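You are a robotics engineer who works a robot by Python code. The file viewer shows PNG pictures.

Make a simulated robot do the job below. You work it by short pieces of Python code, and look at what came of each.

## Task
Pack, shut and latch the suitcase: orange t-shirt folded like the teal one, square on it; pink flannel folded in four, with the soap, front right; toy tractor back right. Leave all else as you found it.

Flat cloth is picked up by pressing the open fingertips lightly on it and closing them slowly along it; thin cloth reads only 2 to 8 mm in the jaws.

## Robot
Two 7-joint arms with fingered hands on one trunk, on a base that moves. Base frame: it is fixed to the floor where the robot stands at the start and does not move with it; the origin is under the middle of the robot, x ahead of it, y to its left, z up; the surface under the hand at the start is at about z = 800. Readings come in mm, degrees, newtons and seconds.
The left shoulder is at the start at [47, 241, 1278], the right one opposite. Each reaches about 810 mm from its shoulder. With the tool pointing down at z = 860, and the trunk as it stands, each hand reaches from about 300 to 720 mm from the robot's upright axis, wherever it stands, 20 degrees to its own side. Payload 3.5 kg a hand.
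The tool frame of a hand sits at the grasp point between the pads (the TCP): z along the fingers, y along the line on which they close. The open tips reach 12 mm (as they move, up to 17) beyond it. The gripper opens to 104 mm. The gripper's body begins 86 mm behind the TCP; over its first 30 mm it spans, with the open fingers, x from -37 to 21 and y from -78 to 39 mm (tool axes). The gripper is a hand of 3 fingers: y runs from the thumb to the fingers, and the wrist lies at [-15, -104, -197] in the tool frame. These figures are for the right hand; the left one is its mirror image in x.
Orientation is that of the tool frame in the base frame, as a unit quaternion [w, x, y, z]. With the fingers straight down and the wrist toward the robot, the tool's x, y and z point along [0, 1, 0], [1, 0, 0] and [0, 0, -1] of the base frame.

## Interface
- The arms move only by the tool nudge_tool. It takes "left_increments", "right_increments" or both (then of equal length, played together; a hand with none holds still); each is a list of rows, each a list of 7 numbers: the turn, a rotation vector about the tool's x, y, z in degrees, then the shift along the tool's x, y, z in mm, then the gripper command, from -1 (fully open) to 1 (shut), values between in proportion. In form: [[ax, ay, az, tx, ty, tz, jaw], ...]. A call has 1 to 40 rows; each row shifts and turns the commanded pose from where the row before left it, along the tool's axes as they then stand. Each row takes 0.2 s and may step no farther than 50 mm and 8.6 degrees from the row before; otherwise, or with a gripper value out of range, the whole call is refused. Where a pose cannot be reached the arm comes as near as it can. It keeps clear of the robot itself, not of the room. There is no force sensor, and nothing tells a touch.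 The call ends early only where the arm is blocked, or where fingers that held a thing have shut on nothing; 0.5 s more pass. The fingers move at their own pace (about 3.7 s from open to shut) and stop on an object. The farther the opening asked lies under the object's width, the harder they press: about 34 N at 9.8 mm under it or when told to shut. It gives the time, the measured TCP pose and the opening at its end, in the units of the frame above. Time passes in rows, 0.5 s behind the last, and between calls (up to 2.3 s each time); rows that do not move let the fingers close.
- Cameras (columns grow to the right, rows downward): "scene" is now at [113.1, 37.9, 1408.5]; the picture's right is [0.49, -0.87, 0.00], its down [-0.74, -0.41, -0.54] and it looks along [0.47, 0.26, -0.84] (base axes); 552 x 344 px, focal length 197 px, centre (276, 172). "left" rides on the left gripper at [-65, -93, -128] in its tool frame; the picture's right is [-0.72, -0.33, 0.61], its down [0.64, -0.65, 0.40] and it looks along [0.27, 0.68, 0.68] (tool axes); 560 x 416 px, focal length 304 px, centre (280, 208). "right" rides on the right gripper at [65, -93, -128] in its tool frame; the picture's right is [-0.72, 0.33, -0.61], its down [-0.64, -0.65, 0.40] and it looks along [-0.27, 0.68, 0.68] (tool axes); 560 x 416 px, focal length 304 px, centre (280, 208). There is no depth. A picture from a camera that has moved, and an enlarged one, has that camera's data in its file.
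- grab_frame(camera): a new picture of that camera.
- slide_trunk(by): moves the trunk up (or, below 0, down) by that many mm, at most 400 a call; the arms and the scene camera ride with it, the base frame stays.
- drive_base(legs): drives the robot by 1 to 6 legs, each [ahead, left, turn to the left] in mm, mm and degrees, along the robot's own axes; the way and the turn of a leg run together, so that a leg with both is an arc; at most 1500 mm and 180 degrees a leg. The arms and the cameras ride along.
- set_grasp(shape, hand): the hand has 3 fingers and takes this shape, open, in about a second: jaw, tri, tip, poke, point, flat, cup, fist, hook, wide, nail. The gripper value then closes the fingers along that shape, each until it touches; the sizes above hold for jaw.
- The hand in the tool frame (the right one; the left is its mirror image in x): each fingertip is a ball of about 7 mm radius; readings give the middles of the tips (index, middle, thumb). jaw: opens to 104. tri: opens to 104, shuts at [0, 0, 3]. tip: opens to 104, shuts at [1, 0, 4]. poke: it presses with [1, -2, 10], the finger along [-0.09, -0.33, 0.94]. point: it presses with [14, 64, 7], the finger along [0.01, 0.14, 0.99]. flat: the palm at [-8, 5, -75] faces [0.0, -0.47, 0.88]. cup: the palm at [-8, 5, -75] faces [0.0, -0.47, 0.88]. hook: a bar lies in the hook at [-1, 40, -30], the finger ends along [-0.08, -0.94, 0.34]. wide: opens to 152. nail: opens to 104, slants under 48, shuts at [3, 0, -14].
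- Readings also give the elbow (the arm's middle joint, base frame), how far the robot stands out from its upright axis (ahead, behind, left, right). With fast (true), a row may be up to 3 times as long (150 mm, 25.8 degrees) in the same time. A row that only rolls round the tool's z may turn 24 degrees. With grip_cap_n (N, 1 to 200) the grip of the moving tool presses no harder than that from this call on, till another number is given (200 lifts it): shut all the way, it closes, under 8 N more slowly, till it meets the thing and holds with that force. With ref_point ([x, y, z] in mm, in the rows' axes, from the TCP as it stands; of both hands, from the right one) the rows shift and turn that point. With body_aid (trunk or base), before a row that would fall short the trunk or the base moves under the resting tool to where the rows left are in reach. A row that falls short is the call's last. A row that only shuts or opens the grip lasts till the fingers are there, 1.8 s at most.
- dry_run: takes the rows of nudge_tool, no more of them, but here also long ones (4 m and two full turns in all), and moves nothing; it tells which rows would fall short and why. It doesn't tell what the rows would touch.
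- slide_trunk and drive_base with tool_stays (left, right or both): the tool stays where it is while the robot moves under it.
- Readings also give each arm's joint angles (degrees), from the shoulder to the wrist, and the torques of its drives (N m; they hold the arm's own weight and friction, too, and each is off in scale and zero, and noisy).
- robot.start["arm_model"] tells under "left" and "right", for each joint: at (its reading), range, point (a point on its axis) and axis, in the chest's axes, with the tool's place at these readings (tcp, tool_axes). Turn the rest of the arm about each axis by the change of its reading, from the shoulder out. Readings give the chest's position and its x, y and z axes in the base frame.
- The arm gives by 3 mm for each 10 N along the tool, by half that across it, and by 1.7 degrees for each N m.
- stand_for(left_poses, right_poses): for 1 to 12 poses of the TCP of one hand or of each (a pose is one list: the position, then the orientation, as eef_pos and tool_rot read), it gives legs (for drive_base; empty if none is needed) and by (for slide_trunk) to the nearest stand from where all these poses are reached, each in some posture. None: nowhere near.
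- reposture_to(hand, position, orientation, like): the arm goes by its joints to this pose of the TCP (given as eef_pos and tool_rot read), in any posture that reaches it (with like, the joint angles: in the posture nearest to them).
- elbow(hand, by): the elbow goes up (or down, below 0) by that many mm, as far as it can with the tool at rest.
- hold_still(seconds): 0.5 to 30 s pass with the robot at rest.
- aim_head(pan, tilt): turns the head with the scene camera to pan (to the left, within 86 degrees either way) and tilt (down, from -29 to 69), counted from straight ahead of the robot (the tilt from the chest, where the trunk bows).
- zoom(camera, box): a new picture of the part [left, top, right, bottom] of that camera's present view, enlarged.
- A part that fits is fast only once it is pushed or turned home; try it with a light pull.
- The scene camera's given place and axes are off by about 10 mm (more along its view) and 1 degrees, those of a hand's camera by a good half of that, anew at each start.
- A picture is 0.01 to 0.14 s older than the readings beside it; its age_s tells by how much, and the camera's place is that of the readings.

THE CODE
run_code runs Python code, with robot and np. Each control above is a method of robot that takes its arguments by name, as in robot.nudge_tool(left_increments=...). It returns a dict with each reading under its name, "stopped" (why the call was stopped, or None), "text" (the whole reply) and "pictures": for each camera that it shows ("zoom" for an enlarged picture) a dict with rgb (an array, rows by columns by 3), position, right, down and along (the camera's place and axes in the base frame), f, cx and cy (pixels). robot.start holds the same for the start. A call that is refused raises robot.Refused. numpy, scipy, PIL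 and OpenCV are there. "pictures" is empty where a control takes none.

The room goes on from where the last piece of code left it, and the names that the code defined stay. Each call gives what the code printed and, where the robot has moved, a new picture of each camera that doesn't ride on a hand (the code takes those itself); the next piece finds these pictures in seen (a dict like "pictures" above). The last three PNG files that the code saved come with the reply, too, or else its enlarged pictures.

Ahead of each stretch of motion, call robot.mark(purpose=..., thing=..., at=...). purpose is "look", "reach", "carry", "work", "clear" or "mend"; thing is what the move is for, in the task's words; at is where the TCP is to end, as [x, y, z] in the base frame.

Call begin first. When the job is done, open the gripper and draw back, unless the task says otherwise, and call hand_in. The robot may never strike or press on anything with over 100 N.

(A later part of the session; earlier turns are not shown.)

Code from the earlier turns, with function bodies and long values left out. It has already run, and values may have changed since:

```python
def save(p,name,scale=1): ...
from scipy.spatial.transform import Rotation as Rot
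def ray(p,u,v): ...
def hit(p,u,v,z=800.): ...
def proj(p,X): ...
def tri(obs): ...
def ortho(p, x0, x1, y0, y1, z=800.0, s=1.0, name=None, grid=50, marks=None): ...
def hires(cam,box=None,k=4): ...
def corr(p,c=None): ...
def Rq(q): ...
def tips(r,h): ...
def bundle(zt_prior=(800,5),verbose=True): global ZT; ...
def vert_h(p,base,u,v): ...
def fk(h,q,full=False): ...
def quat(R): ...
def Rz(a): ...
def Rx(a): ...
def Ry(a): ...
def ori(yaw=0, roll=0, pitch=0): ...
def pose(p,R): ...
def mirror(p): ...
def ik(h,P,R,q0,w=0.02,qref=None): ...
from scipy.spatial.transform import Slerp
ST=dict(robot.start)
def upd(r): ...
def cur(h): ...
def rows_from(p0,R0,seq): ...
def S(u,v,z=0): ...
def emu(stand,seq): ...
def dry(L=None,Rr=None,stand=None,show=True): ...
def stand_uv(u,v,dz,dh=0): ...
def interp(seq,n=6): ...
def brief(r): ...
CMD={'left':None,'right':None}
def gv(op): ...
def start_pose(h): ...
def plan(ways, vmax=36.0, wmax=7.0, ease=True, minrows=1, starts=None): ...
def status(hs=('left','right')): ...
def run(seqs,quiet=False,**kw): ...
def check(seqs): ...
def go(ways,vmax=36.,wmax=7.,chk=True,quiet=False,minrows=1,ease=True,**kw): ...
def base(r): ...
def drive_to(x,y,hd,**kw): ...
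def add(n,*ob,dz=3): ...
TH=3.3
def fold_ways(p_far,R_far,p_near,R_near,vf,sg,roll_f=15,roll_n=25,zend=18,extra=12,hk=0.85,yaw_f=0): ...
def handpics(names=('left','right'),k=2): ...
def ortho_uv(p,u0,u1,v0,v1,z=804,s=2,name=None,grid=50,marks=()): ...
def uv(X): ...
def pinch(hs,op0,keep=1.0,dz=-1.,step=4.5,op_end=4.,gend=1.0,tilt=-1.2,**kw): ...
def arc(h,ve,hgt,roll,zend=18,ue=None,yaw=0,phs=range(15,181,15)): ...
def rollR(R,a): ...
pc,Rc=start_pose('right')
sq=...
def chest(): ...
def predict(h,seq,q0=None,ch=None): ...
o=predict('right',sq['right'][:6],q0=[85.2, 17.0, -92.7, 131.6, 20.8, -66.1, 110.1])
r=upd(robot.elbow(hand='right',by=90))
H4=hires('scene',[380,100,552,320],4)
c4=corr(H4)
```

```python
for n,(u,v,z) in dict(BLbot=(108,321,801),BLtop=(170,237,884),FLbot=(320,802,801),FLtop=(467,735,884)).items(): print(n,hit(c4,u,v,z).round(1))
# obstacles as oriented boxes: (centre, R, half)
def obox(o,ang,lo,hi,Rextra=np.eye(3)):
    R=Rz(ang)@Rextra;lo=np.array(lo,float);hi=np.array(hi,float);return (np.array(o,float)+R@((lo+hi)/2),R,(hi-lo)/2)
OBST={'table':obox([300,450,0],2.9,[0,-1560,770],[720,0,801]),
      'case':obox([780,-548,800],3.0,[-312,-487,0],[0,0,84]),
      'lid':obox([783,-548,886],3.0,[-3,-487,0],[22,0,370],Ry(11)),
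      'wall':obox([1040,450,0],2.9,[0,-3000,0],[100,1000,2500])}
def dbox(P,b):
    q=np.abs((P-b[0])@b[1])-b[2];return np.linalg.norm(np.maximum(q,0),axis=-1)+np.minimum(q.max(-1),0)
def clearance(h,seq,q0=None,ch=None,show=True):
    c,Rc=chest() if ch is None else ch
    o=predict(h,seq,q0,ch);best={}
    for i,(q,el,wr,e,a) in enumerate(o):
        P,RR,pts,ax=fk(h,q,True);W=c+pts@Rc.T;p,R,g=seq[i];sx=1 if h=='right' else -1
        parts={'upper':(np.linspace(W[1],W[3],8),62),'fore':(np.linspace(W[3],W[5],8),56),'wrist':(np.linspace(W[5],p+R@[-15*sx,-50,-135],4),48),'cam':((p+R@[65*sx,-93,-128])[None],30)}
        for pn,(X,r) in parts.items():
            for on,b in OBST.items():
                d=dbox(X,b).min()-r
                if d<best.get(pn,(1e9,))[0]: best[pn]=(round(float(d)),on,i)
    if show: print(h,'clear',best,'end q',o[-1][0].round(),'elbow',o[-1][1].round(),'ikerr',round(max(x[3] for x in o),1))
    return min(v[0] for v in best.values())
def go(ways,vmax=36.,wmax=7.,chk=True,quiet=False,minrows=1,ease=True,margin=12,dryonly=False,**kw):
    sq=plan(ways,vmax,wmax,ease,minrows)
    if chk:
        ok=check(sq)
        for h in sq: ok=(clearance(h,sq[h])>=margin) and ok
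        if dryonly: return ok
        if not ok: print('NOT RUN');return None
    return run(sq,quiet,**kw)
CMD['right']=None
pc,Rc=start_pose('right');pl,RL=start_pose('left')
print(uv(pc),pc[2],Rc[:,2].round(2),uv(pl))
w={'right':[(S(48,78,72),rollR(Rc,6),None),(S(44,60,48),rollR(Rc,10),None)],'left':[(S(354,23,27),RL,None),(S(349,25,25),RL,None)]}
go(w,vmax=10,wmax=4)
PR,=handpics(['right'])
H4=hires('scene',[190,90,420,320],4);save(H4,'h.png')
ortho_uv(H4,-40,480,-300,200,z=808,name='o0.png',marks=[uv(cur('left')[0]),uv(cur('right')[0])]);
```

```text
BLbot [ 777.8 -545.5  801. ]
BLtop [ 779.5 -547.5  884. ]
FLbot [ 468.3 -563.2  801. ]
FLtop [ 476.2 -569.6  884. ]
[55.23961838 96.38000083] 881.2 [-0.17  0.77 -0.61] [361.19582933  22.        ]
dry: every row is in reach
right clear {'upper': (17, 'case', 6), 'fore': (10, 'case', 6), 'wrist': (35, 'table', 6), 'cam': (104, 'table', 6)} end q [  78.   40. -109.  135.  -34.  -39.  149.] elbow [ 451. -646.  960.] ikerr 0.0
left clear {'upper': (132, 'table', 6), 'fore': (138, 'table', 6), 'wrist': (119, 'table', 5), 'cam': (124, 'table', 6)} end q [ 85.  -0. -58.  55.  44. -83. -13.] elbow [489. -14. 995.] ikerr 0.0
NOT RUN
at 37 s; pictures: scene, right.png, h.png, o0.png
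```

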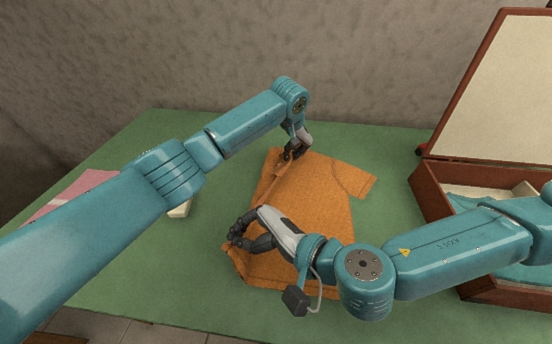

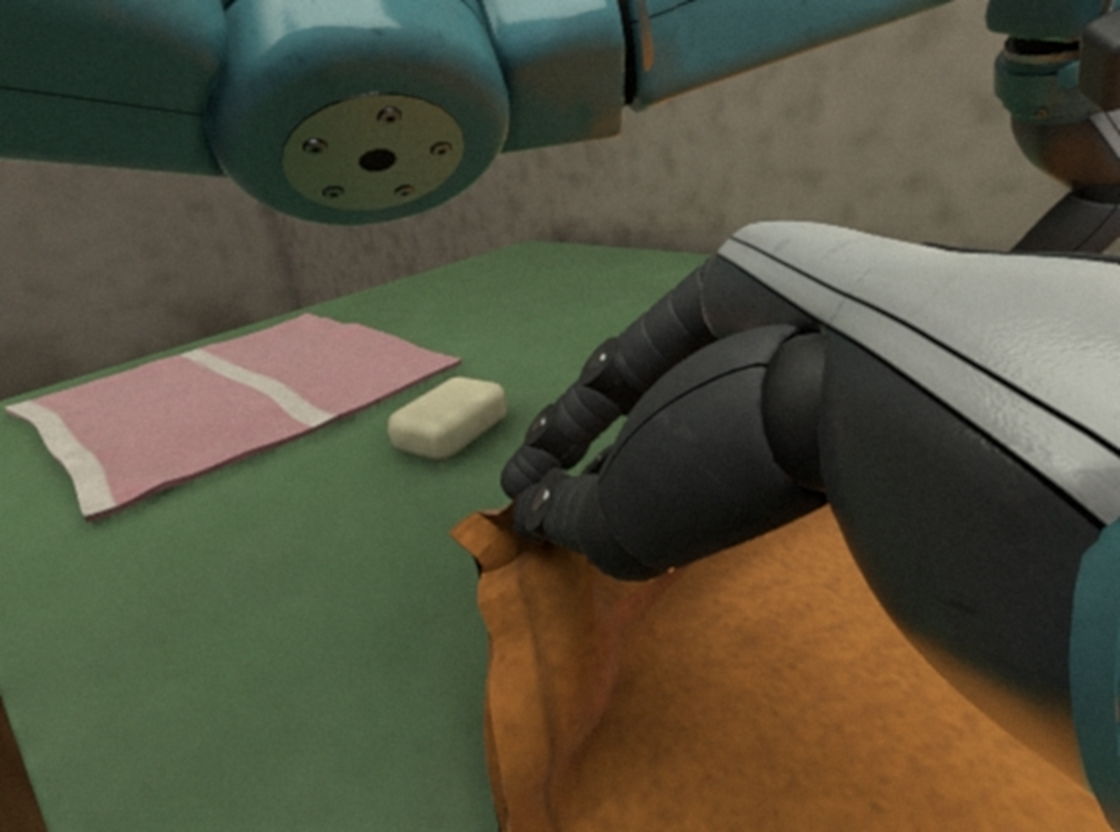

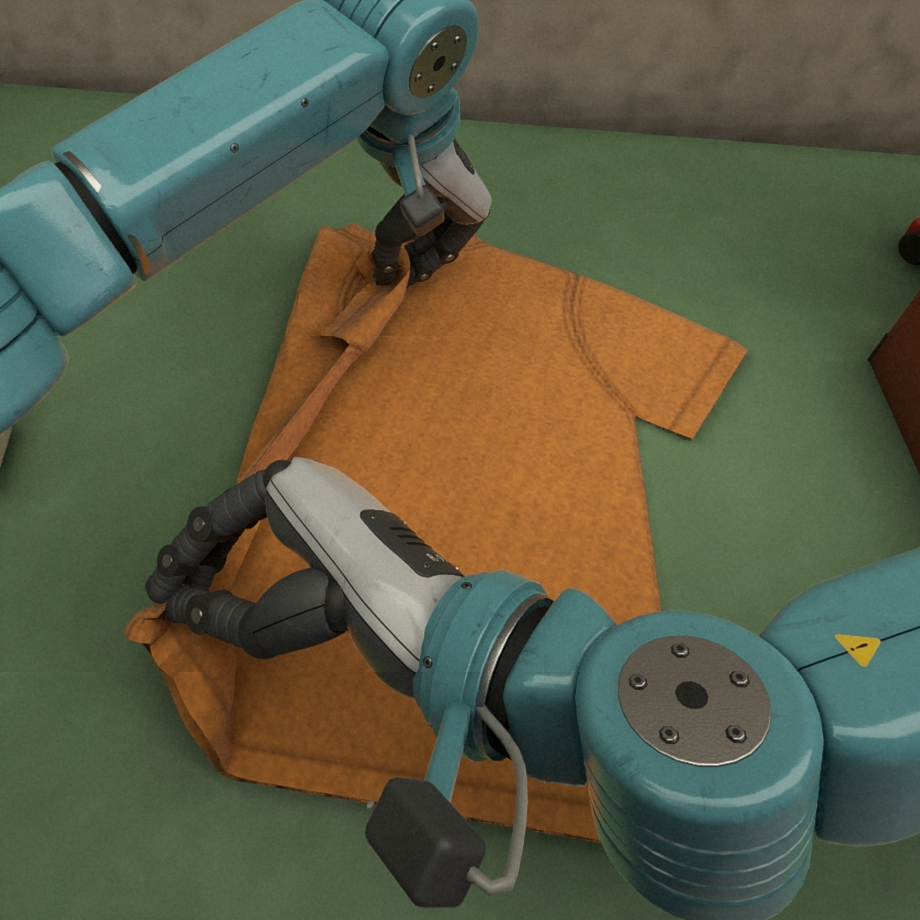

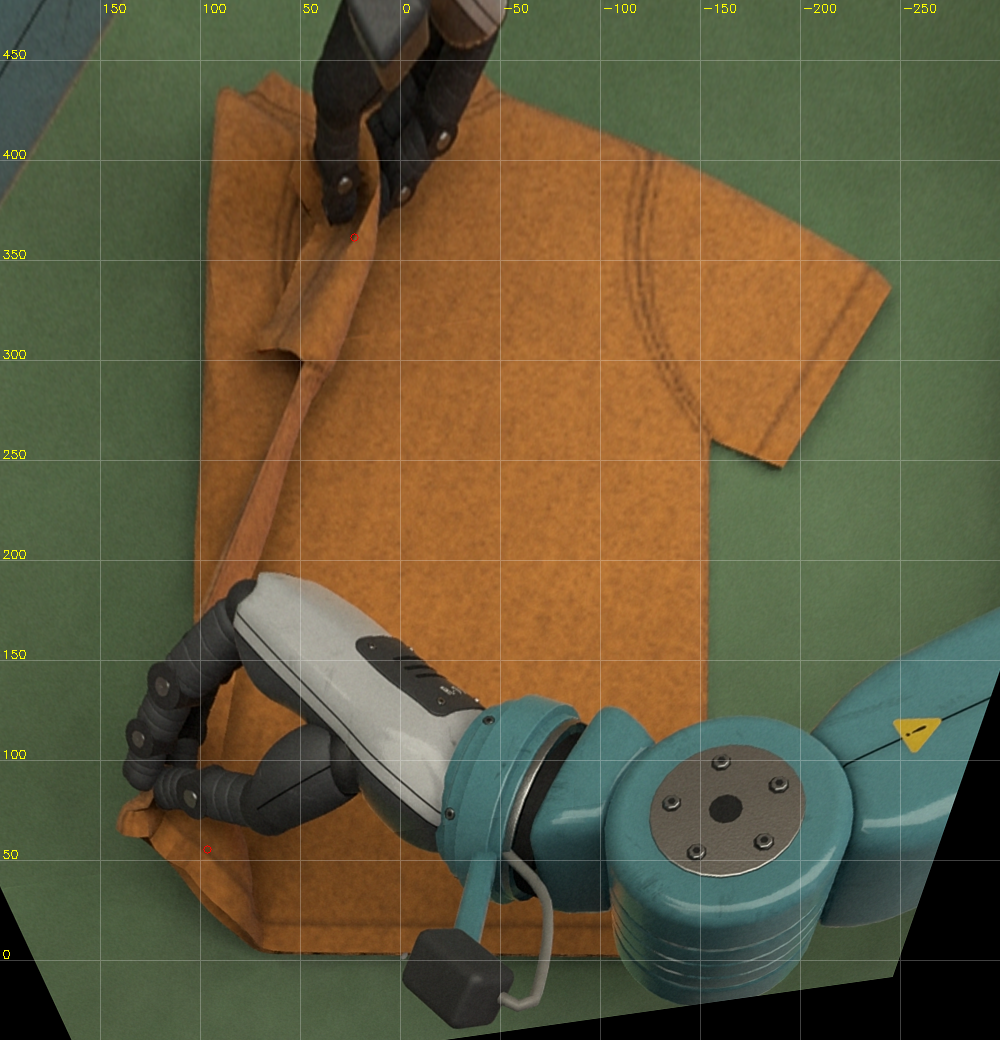

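```python
w={'right':[(S(48,78,72),rollR(Rc,1),None),(S(42,58,50),rollR(Rc,2),None)],'left':[(S(354,23,27),RL,None),(S(349,25,25),RL,None)]}
go(w,vmax=10,wmax=4)
PR,=handpics(['right'])
H4=hires('scene',[190,90,420,320],4);save(H4,'h.png')
```

```text
dry: every row is in reach
right clear {'upper': (49, 'case', 6), 'fore': (37, 'case', 6), 'wrist': (56, 'table', 6), 'cam': (120, 'table', 6)} end q [  88.   37. -114.  139.  -19.  -45.  141.] elbow [ 475. -632.  995.] ikerr 0.0
left clear {'upper': (132, 'table', 6), 'fore': (138, 'table', 6), 'wrist': (119, 'table', 5), 'cam': (124, 'table', 6)} end q [ 85.  -0. -58.  55.  44. -83. -13.] elbow [489. -14. 995.] ikerr 0.0
rows 7 t 38.5
right [452.8, -168.2, 849.5] open 0.0 elbow [474.0, -633.0, 992.0]  err [ 0.2  0.3 -0.5] 0.2deg 
   q [86.9, 37.4, -112.9, 139.1, -18.5, -45.2, 140.0] tq [12.53, 0.15, 5.74, 2.2, -0.56, -0.03, -0.06] 
   tips [[455.0, -160.1, 853.5], [463.7, -170.9, 837.4], [451.9, -168.6, 847.2]]
left [761.2, -183.0, 825.2] open 9.2 elbow [492.0, -8.0, 1001.0]  err [0.2 0.8 0.2] 0.3deg 
   q [86.8, 1.0, -61.6, 55.5, 48.0, -81.5, -11.0] tq [14.74, -1.11, 4.26, 3.21, -0.05, 0.25, -0.06] 
   tips [[761.8, -191.0, 818.8], [775.6, -182.1, 821.8], [755.3, -177.6, 827.3]]
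at 38 s; pictures: scene, right.png, h.png
```

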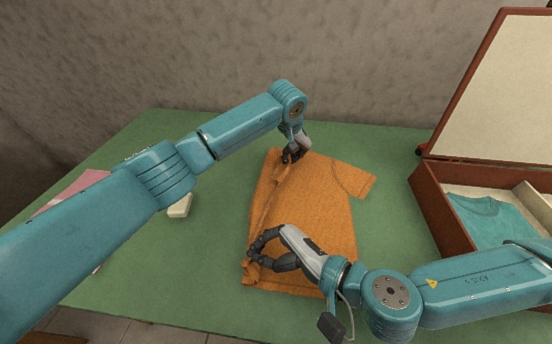

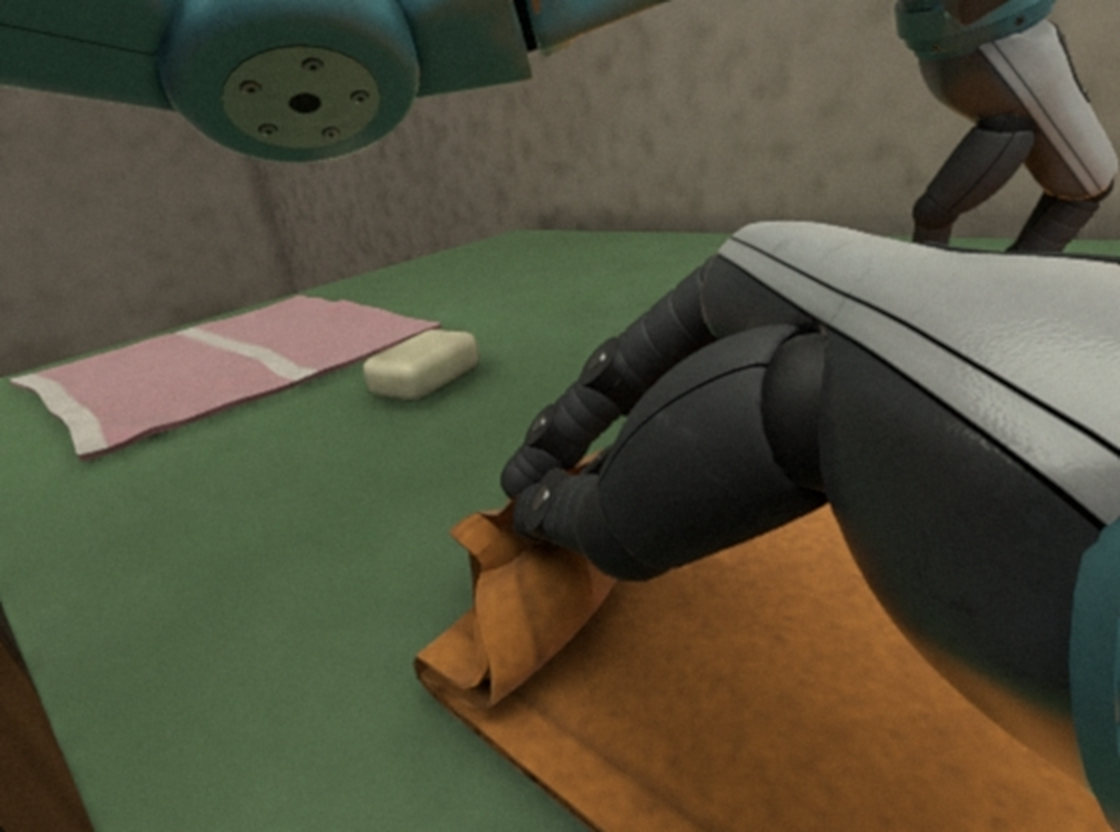

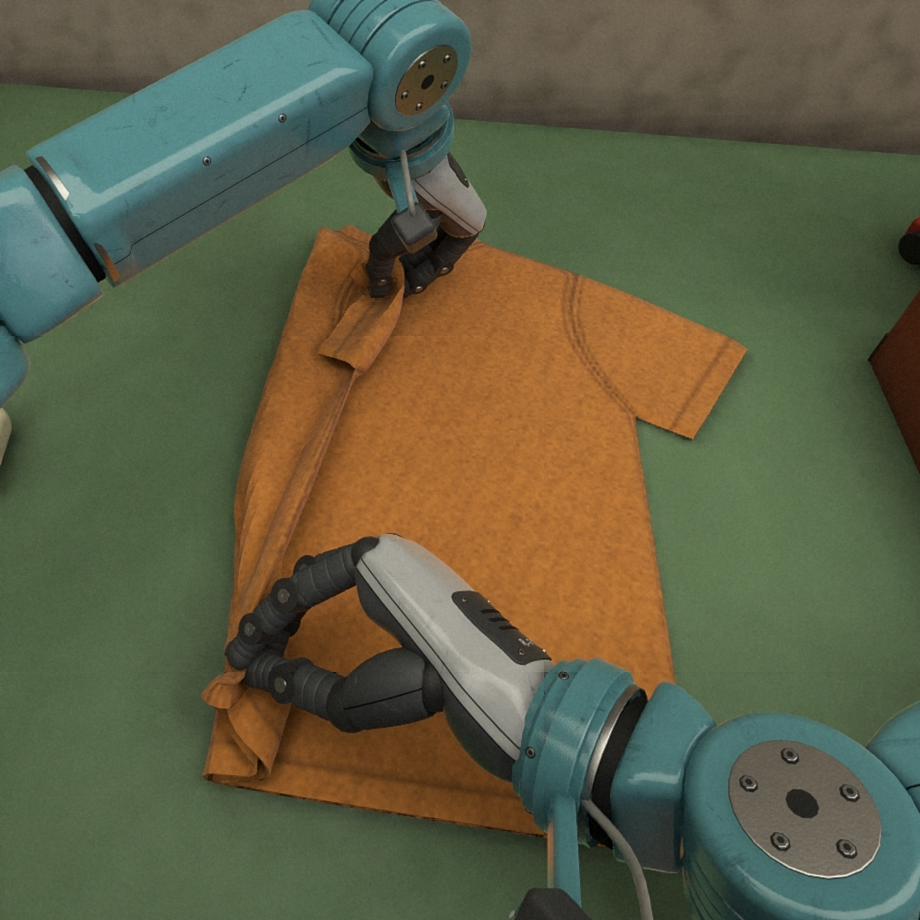

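```python
pc,Rc=start_pose('right');pl,RL=start_pose('left')
robot.mark(purpose='work',thing='orange t-shirt',at=[float(x) for x in S(40,28,52)])
r=go({'right':[(S(40,28,52),Rc,None)]},vmax=10)
if r is not None and not r['stopped']:
    PR,=handpics(['right']);save(PR,'a.png',2)
    robot.mark(purpose='clear',thing='orange t-shirt',at=[float(x) for x in S(40,15,75)])
    pc,Rc=start_pose('right')
    go({'right':[(pc+[0,-2,0],Rc,gv(22)),(pc+[0,-6,6],Rc,gv(36)),(pc+[0,-14,40],rollR(Rc,-15),gv(40))],
        'left':[(pl+[0,-1,0],RL,gv(22)),(pl+[0,-3,4],RL,gv(34)),(pl+[-5,0,45],RL,gv(40))]},vmax=8,wmax=4,minrows=10)
    PL,PR=handpics()
    H4=hires('scene',[190,90,420,320],4);save(H4,'h.png')
```

```text
dry: every row is in reach
right clear {'upper': (46, 'case', 0), 'fore': (36, 'case', 0), 'wrist': (56, 'table', 0), 'cam': (121, 'table', 0)} end q [  87.   45. -114.  142.  -21.  -41.  140.] elbow [ 454. -667. 1000.] ikerr 0.4
rows 5 t 39.7
right [452.2, -198.7, 851.7] open 0.0 elbow [454.0, -666.0, 1001.0]  err [-0.1 -0.2 -0.3] 0.2deg 
   q [87.7, 44.9, -114.5, 142.2, -21.1, -40.9, 140.3] tq [12.62, 0.63, 4.88, 2.18, -0.45, 0.15, -0.05] 
   tips [[454.4, -190.6, 855.7], [463.1, -201.4, 839.6], [451.3, -199.1, 849.4]]
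dry: right hand would fall short: row 4, 5, 6, 7, 8 (row 4: joint 4 at its end ; short by 6.0 mm and 2.0 degrees; the last pose is in reach with the trunk moved by 50.0 mm
right clear {'upper': (57, 'case', 0), 'fore': (39, 'case', 0), 'wrist': (58, 'table', 0), 'cam': (123, 'table', 0)} end q [ 123.   33. -126.  142.    7.  -38.  143.] elbow [ 488. -617. 1148.] ikerr 29.4
left clear {'upper': (138, 'table', 0), 'fore': (144, 'table', 0), 'wrist': (119, 'table', 0), 'cam': (124, 'table', 0)} end q [ 91.   1. -60.  58.  50. -87. -10.] elbow [ 496.   -5. 1021.] ikerr 0.0
NOT RUN
at 40 s; pictures: scene, left.png, right.png, h.png
```

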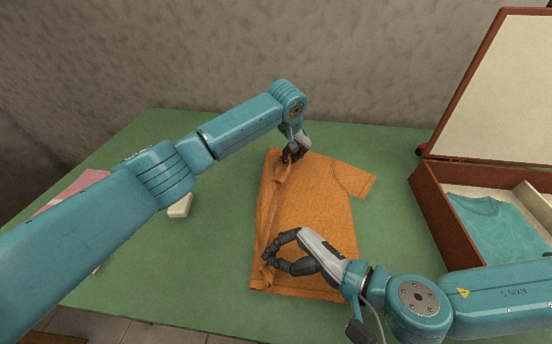

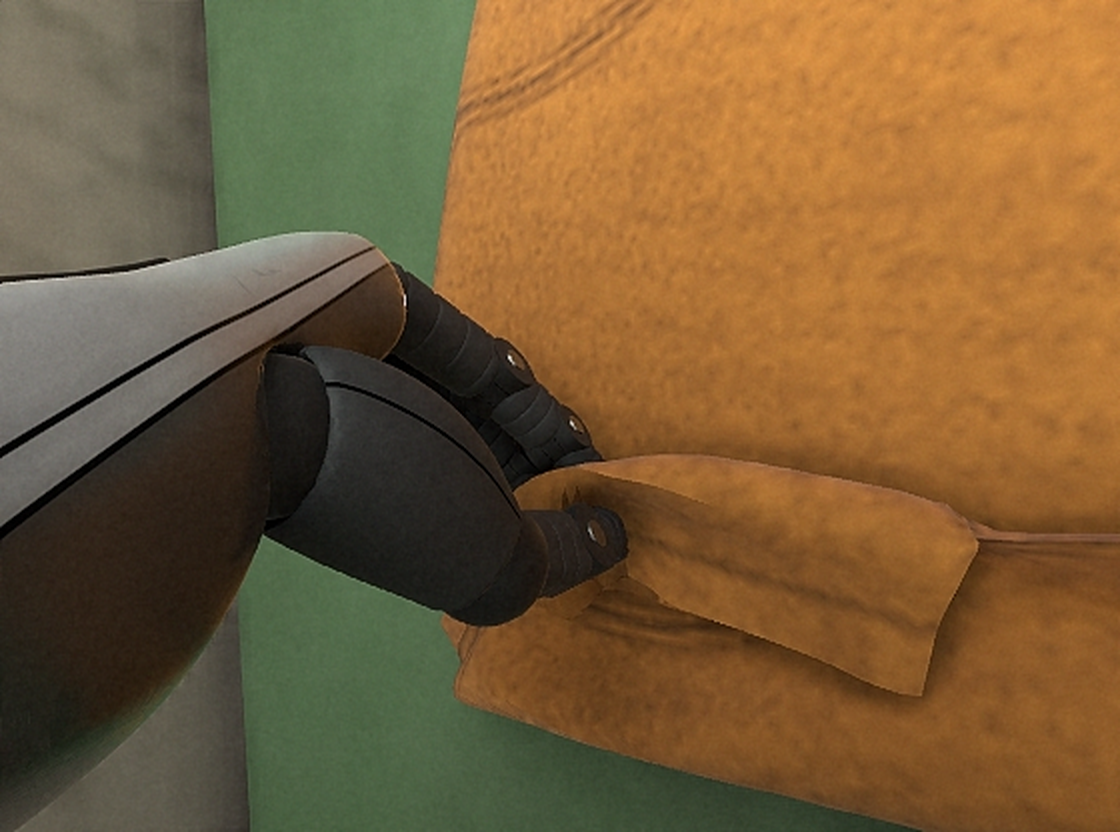

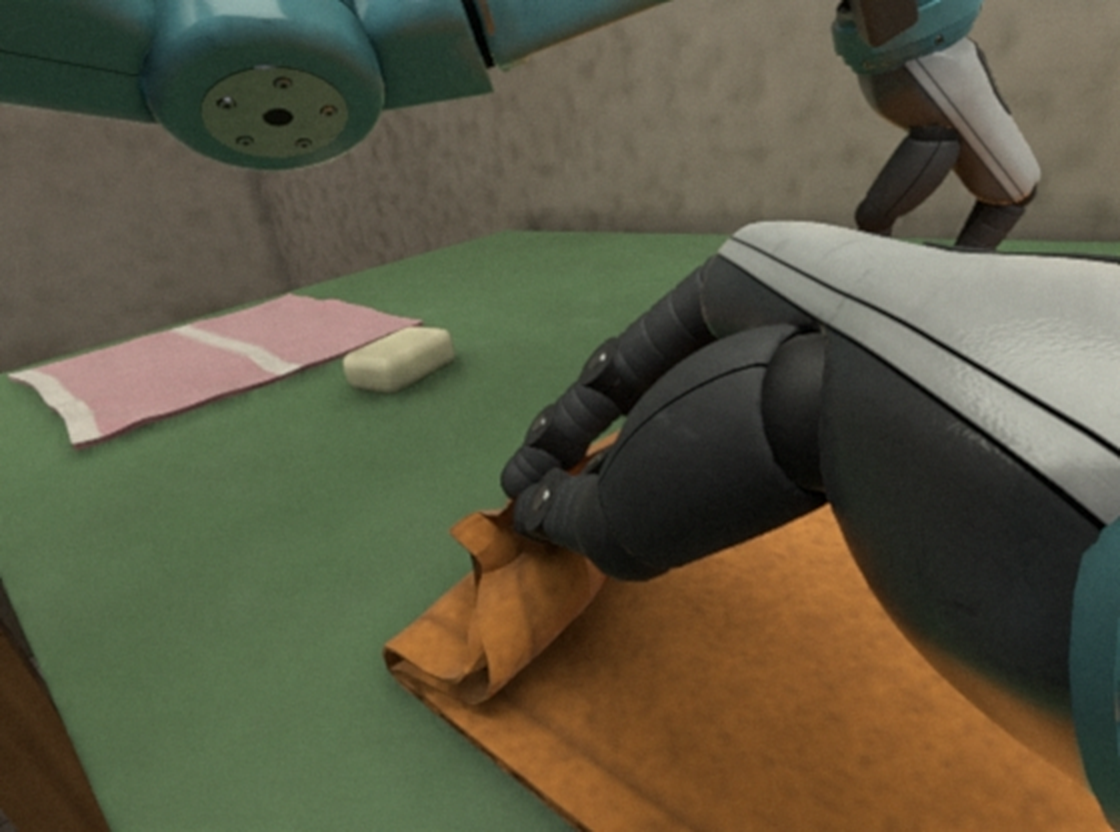

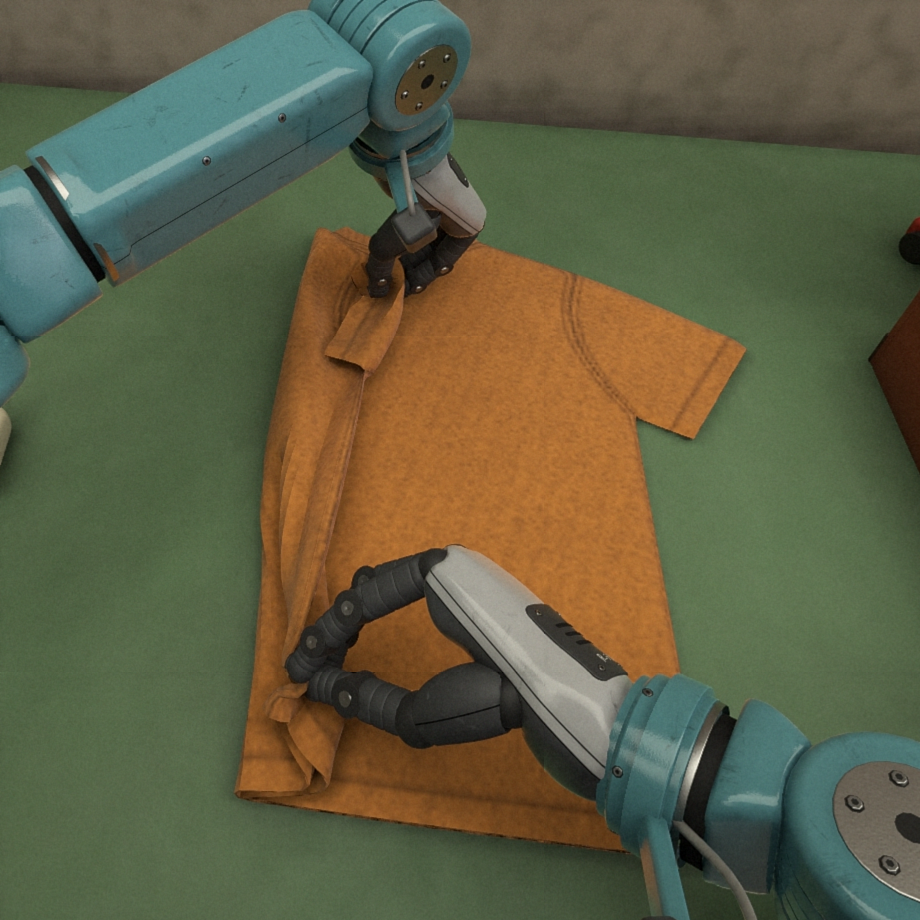

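```python
pc,Rc=start_pose('right')
R0=ori(TH+15)
robot.mark(purpose='mend',thing='orange t-shirt',at=[float(x) for x in S(46,158,22)])
sl=Slerp([0,1],Rot.from_matrix([Rc,R0]))
r=go({'right':[(S(44,62,62),sl(.1).as_matrix(),None),(S(48,110,64),sl(.45).as_matrix(),None),(S(48,145,44),sl(.8).as_matrix(),None),(S(46,160,22),R0,None)]},vmax=18,wmax=6)
if r is not None and not r['stopped']:
    pc,Rc=start_pose('right')
    go({'right':[(pc+[-6,0,0],Rc,gv(22)),(pc+[-10,0,2],Rc,gv(38)),(S(30,150,50),ori(TH+40),gv(34)),(S(26,148,55),ori(TH+85),gv(31))]},vmax=10,wmax=7,grip_cap_n=10)
PR,=handpics(['right'])
H4=hires('scene',[190,90,420,320],4);save(H4,'h.png')
ortho_uv(PR,-40,300,20,260,z=805,s=3,name='o0.png',grid=20);
```

```text
dry: every row is in reach
right clear {'upper': (59, 'case', 0), 'fore': (43, 'case', 0), 'wrist': (63, 'table', 0), 'cam': (119, 'table', 11)} end q [ 112.  -20. -105.  105.   58.  -86.  116.] elbow [ 491. -342. 1108.] ikerr 1.4
rows 12 t 42.7
right [450.5, -66.4, 821.7] open 0.0 elbow [496.0, -352.0, 1057.0]  err [-0.2  0.  -0.3] 0.2deg 
   q [100.8, -17.4, -99.5, 105.1, 49.8, -94.9, 108.7] tq [13.14, -1.54, 7.23, 0.53, -0.37, 0.26, 0.0] 
   tips [[455.0, -58.0, 818.7], [459.6, -73.0, 818.5], [450.3, -66.1, 821.4]]
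dry: every row is in reach
right clear {'upper': (167, 'case', 12), 'fore': (162, 'table', 0), 'wrist': (108, 'table', 0), 'cam': (119, 'table', 0)} end q [107.   2. -97. 112.  70. -50.  33.] elbow [ 525. -450. 1089.] ikerr 0.0
rows 13 t 45.9
right [431.6, -79.8, 854.9] open 31.5 elbow [524.0, -452.0, 1043.0]  err [ 0.2 -0.3 -0.1] 0.2deg 
   q [97.5, 2.5, -89.6, 112.2, 66.9, -59.4, 28.7] tq [15.12, -0.54, 7.61, 0.26, -0.23, 0.43, -0.04] 
   tips [[426.6, -56.9, 851.6], [442.9, -57.1, 850.9], [431.2, -103.6, 851.8]]
at 46 s; pictures: scene, right.png, h.png, o0.png
```

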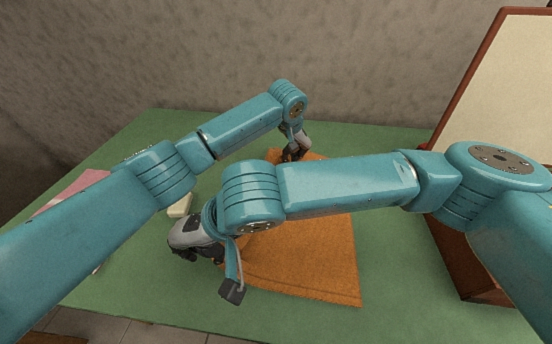

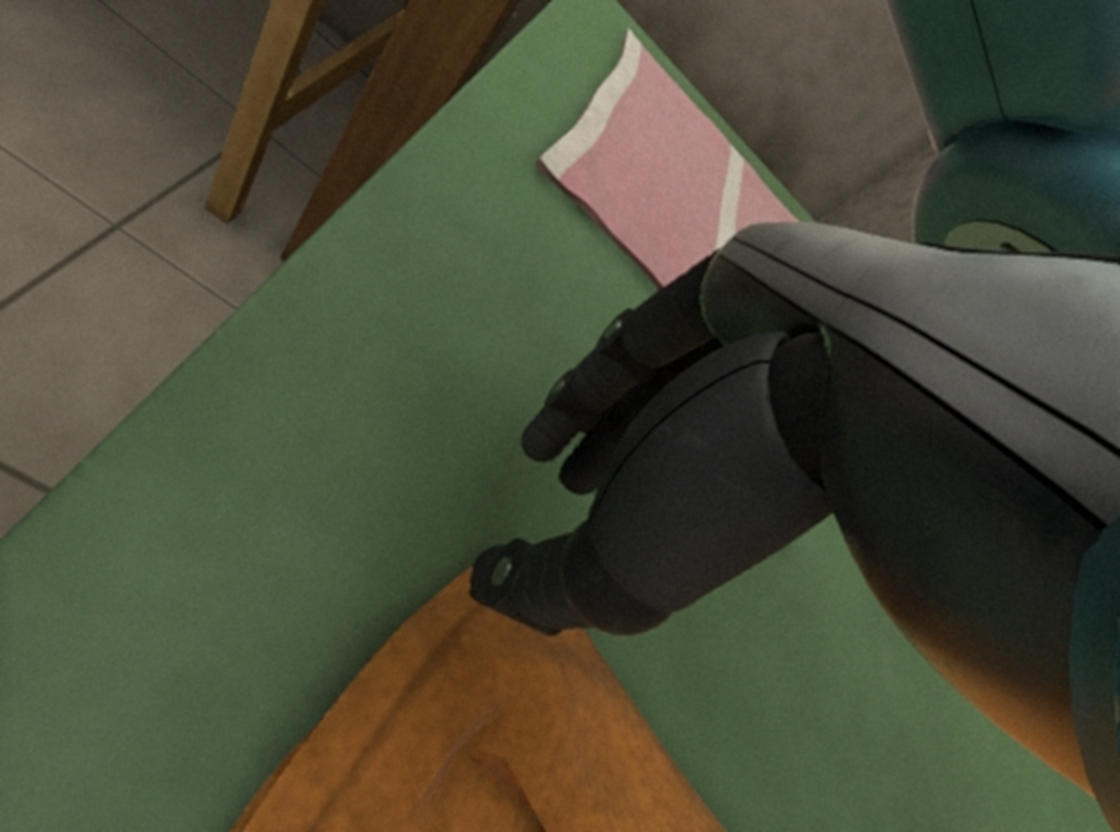

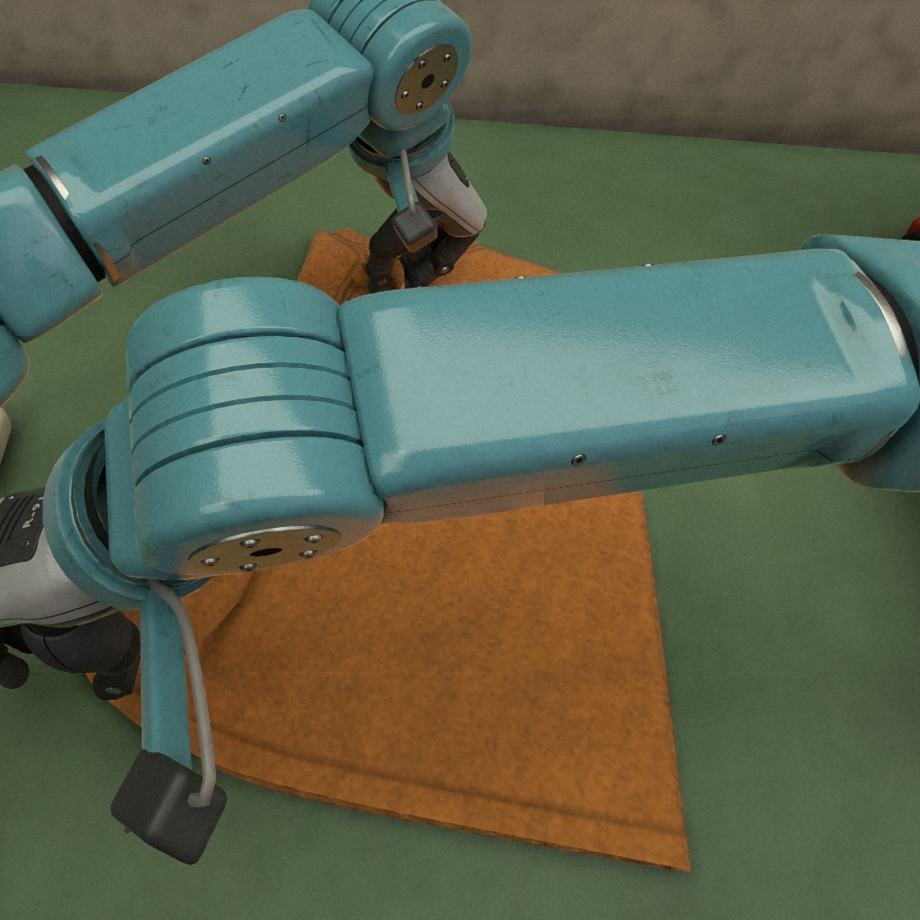

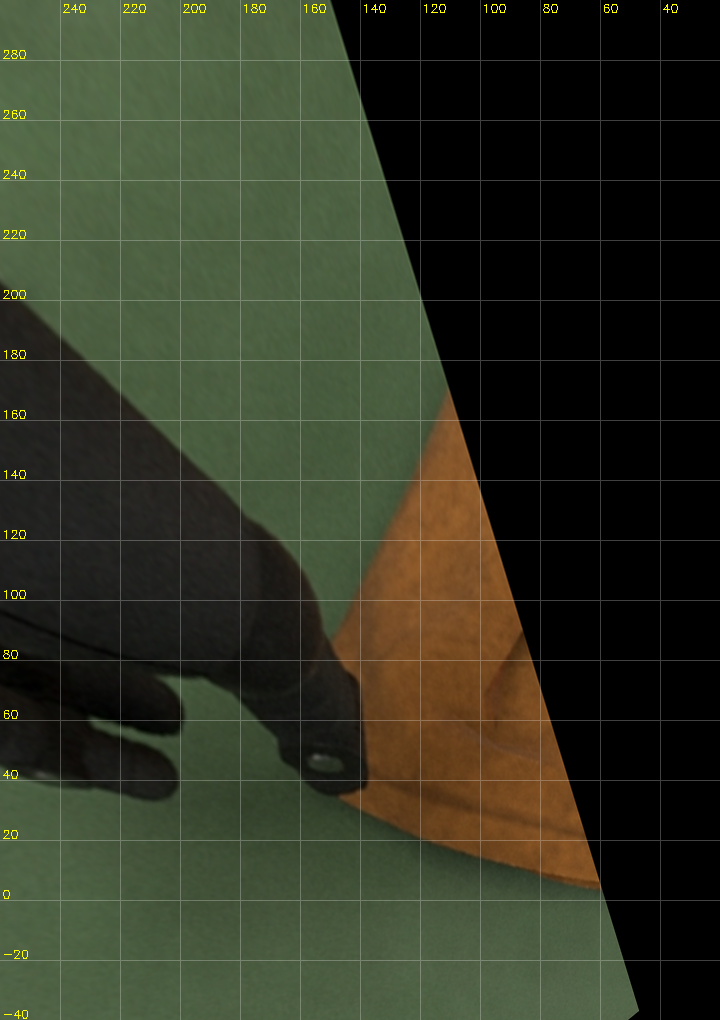

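```python
RR=ori(TH+65);pr=S(53,133,13)
robot.mark(purpose='mend',thing='orange t-shirt',at=[float(x) for x in pr])
r=go({'right':[(pr+[0,0,18],RR,None),(pr,RR,None)]},vmax=12)
PR,=handpics(['right']);save(PR,'a.png',2)
```

```text
dry: every row is in reach
right clear {'upper': (99, 'case', 6), 'fore': (105, 'case', 6), 'wrist': (99, 'table', 6), 'cam': (110, 'table', 6)} end q [ 92.   4. -93. 114.  49. -66.  51.] elbow [ 520. -462. 1011.] ikerr 0.0
rows 7 t 47.8
right [458.7, -93.2, 813.8] open 31.5 elbow [520.0, -463.0, 1014.9]  err [-0.6 -0.2  0.8] 0.2deg 
   q [92.4, 4.4, -93.9, 114.4, 49.5, -65.2, 51.4] tq [14.59, -0.65, 6.19, 0.14, -0.3, 0.2, -0.04] 
   tips [[461.8, -70.0, 810.6], [477.1, -75.6, 809.7], [449.7, -113.9, 811.1]]
at 48 s; pictures: scene, right.png, a.png
```

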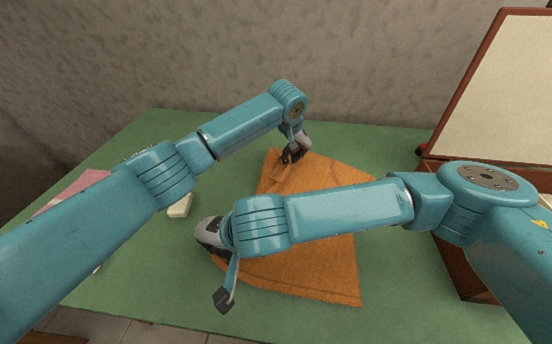

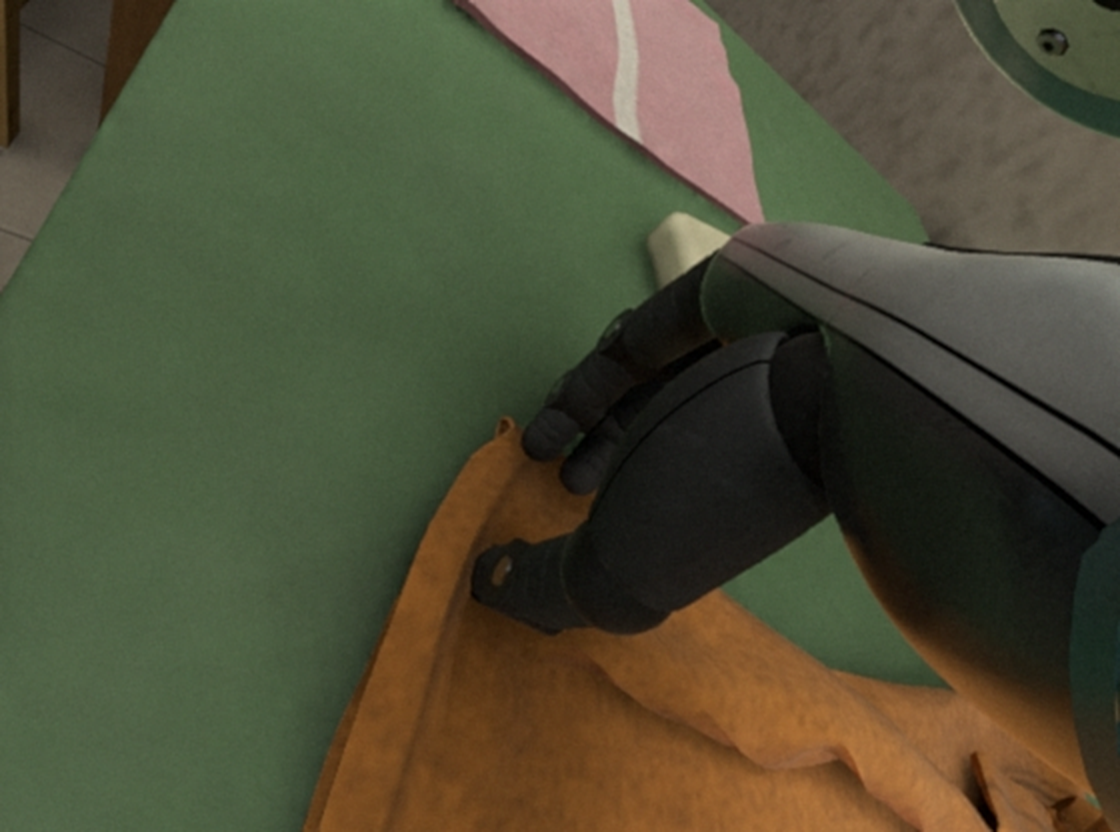

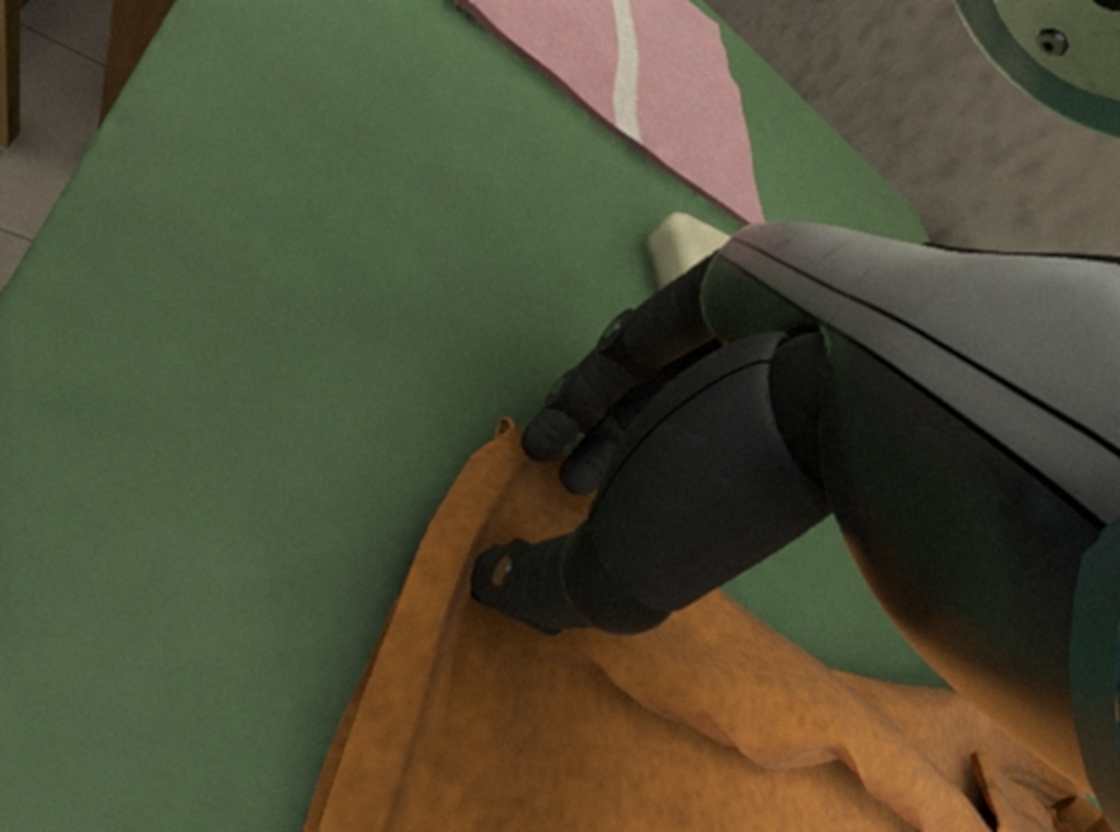

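```python
pinch(['right'],31.5,keep=-1,gend=gv(1.0),tilt=-1.0,op_end=6,grip_cap_n=10)
PR,=handpics(['right'])
```

```text
rows 9 t 49.9
right [454.7, -104.8, 812.6] open 12.5 elbow [520.0, -475.0, 1012.0]  err [0.2 0.  0.6] 0.3deg 
   q [91.9, 6.6, -94.3, 117.7, 47.5, -65.6, 52.5] tq [13.85, -0.91, 6.29, 0.35, -0.33, 0.17, -0.01] 
   tips [[453.4, -92.2, 810.4], [468.7, -98.4, 810.3], [450.8, -111.2, 811.7]]
right [[5.9, 11.2, 2.3], [-10.6, 11.1, 2.4], [1.3, -7.4, 0.8]]
at 50 s; pictures: scene, right.png
```

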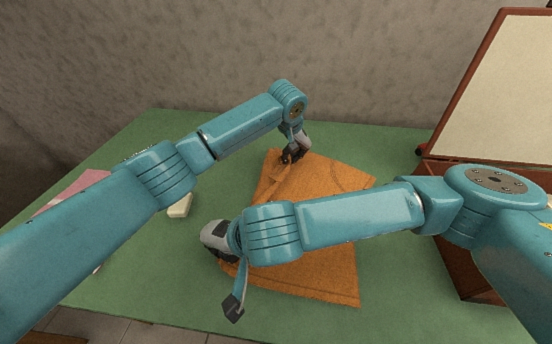

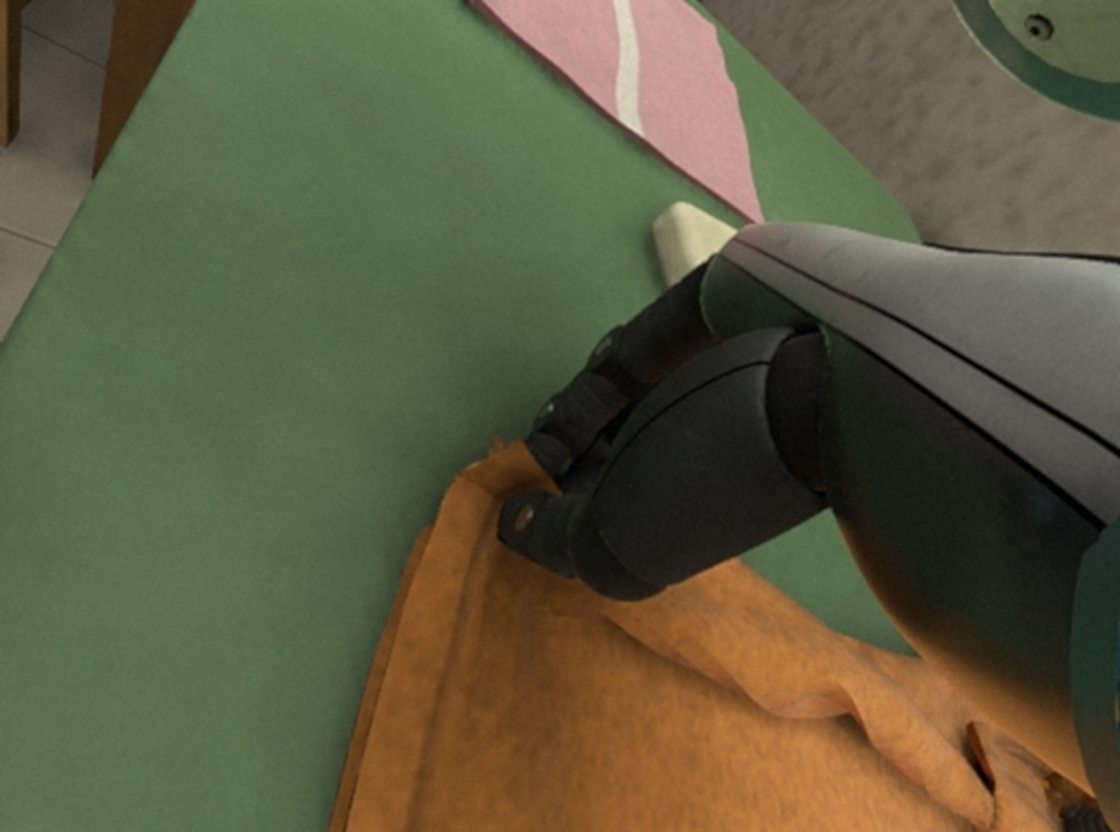

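```python
pc,Rc=start_pose('right');print(uv(pc))
robot.mark(purpose='work',thing='orange t-shirt',at=[float(x) for x in S(26,64,26)])
r=go({'right':[(S(44,120,28),rollR(Rz(4)@Rc,6),None),(S(36,105,42),rollR(Rz(12)@Rc,16),None),(S(29,82,40),rollR(Rz(19)@Rc,27),None),(S(26,64,27),rollR(Rz(23)@Rc,35),None)]},vmax=10,wmax=5)
PR,=handpics(['right'])
H4=hires('scene',[190,90,420,320],4);save(H4,'h.png')
ortho_uv(H4,-40,480,-300,200,z=808,name='o0.png',marks=[uv(cur('left')[0]),uv(cur('right')[0])]);
```

```text
[ 47.61161716 121.44457572]
dry: every row is in reach
right clear {'upper': (31, 'case', 10), 'fore': (22, 'case', 10), 'wrist': (58, 'table', 10), 'cam': (46, 'table', 10)} end q [  82.   39. -101.  128.   36.  -10.   26.] elbow [ 465. -638.  977.] ikerr 0.0
rows 11 t 52.5
right [436.5, -163.6, 826.8] open 12.5 elbow [465.0, -638.0, 978.0]  err [ 0.2 -0.2 -0.2] 0.2deg 
   q [82.0, 38.7, -101.1, 128.0, 37.4, -9.7, 25.4] tq [13.6, 0.03, 5.98, 1.81, -0.08, 0.67, 0.0] 
   tips [[429.9, -154.5, 831.3], [447.1, -153.4, 831.2], [436.0, -167.1, 822.7]]
at 54 s; pictures: scene, right.png, h.png, o0.png
```

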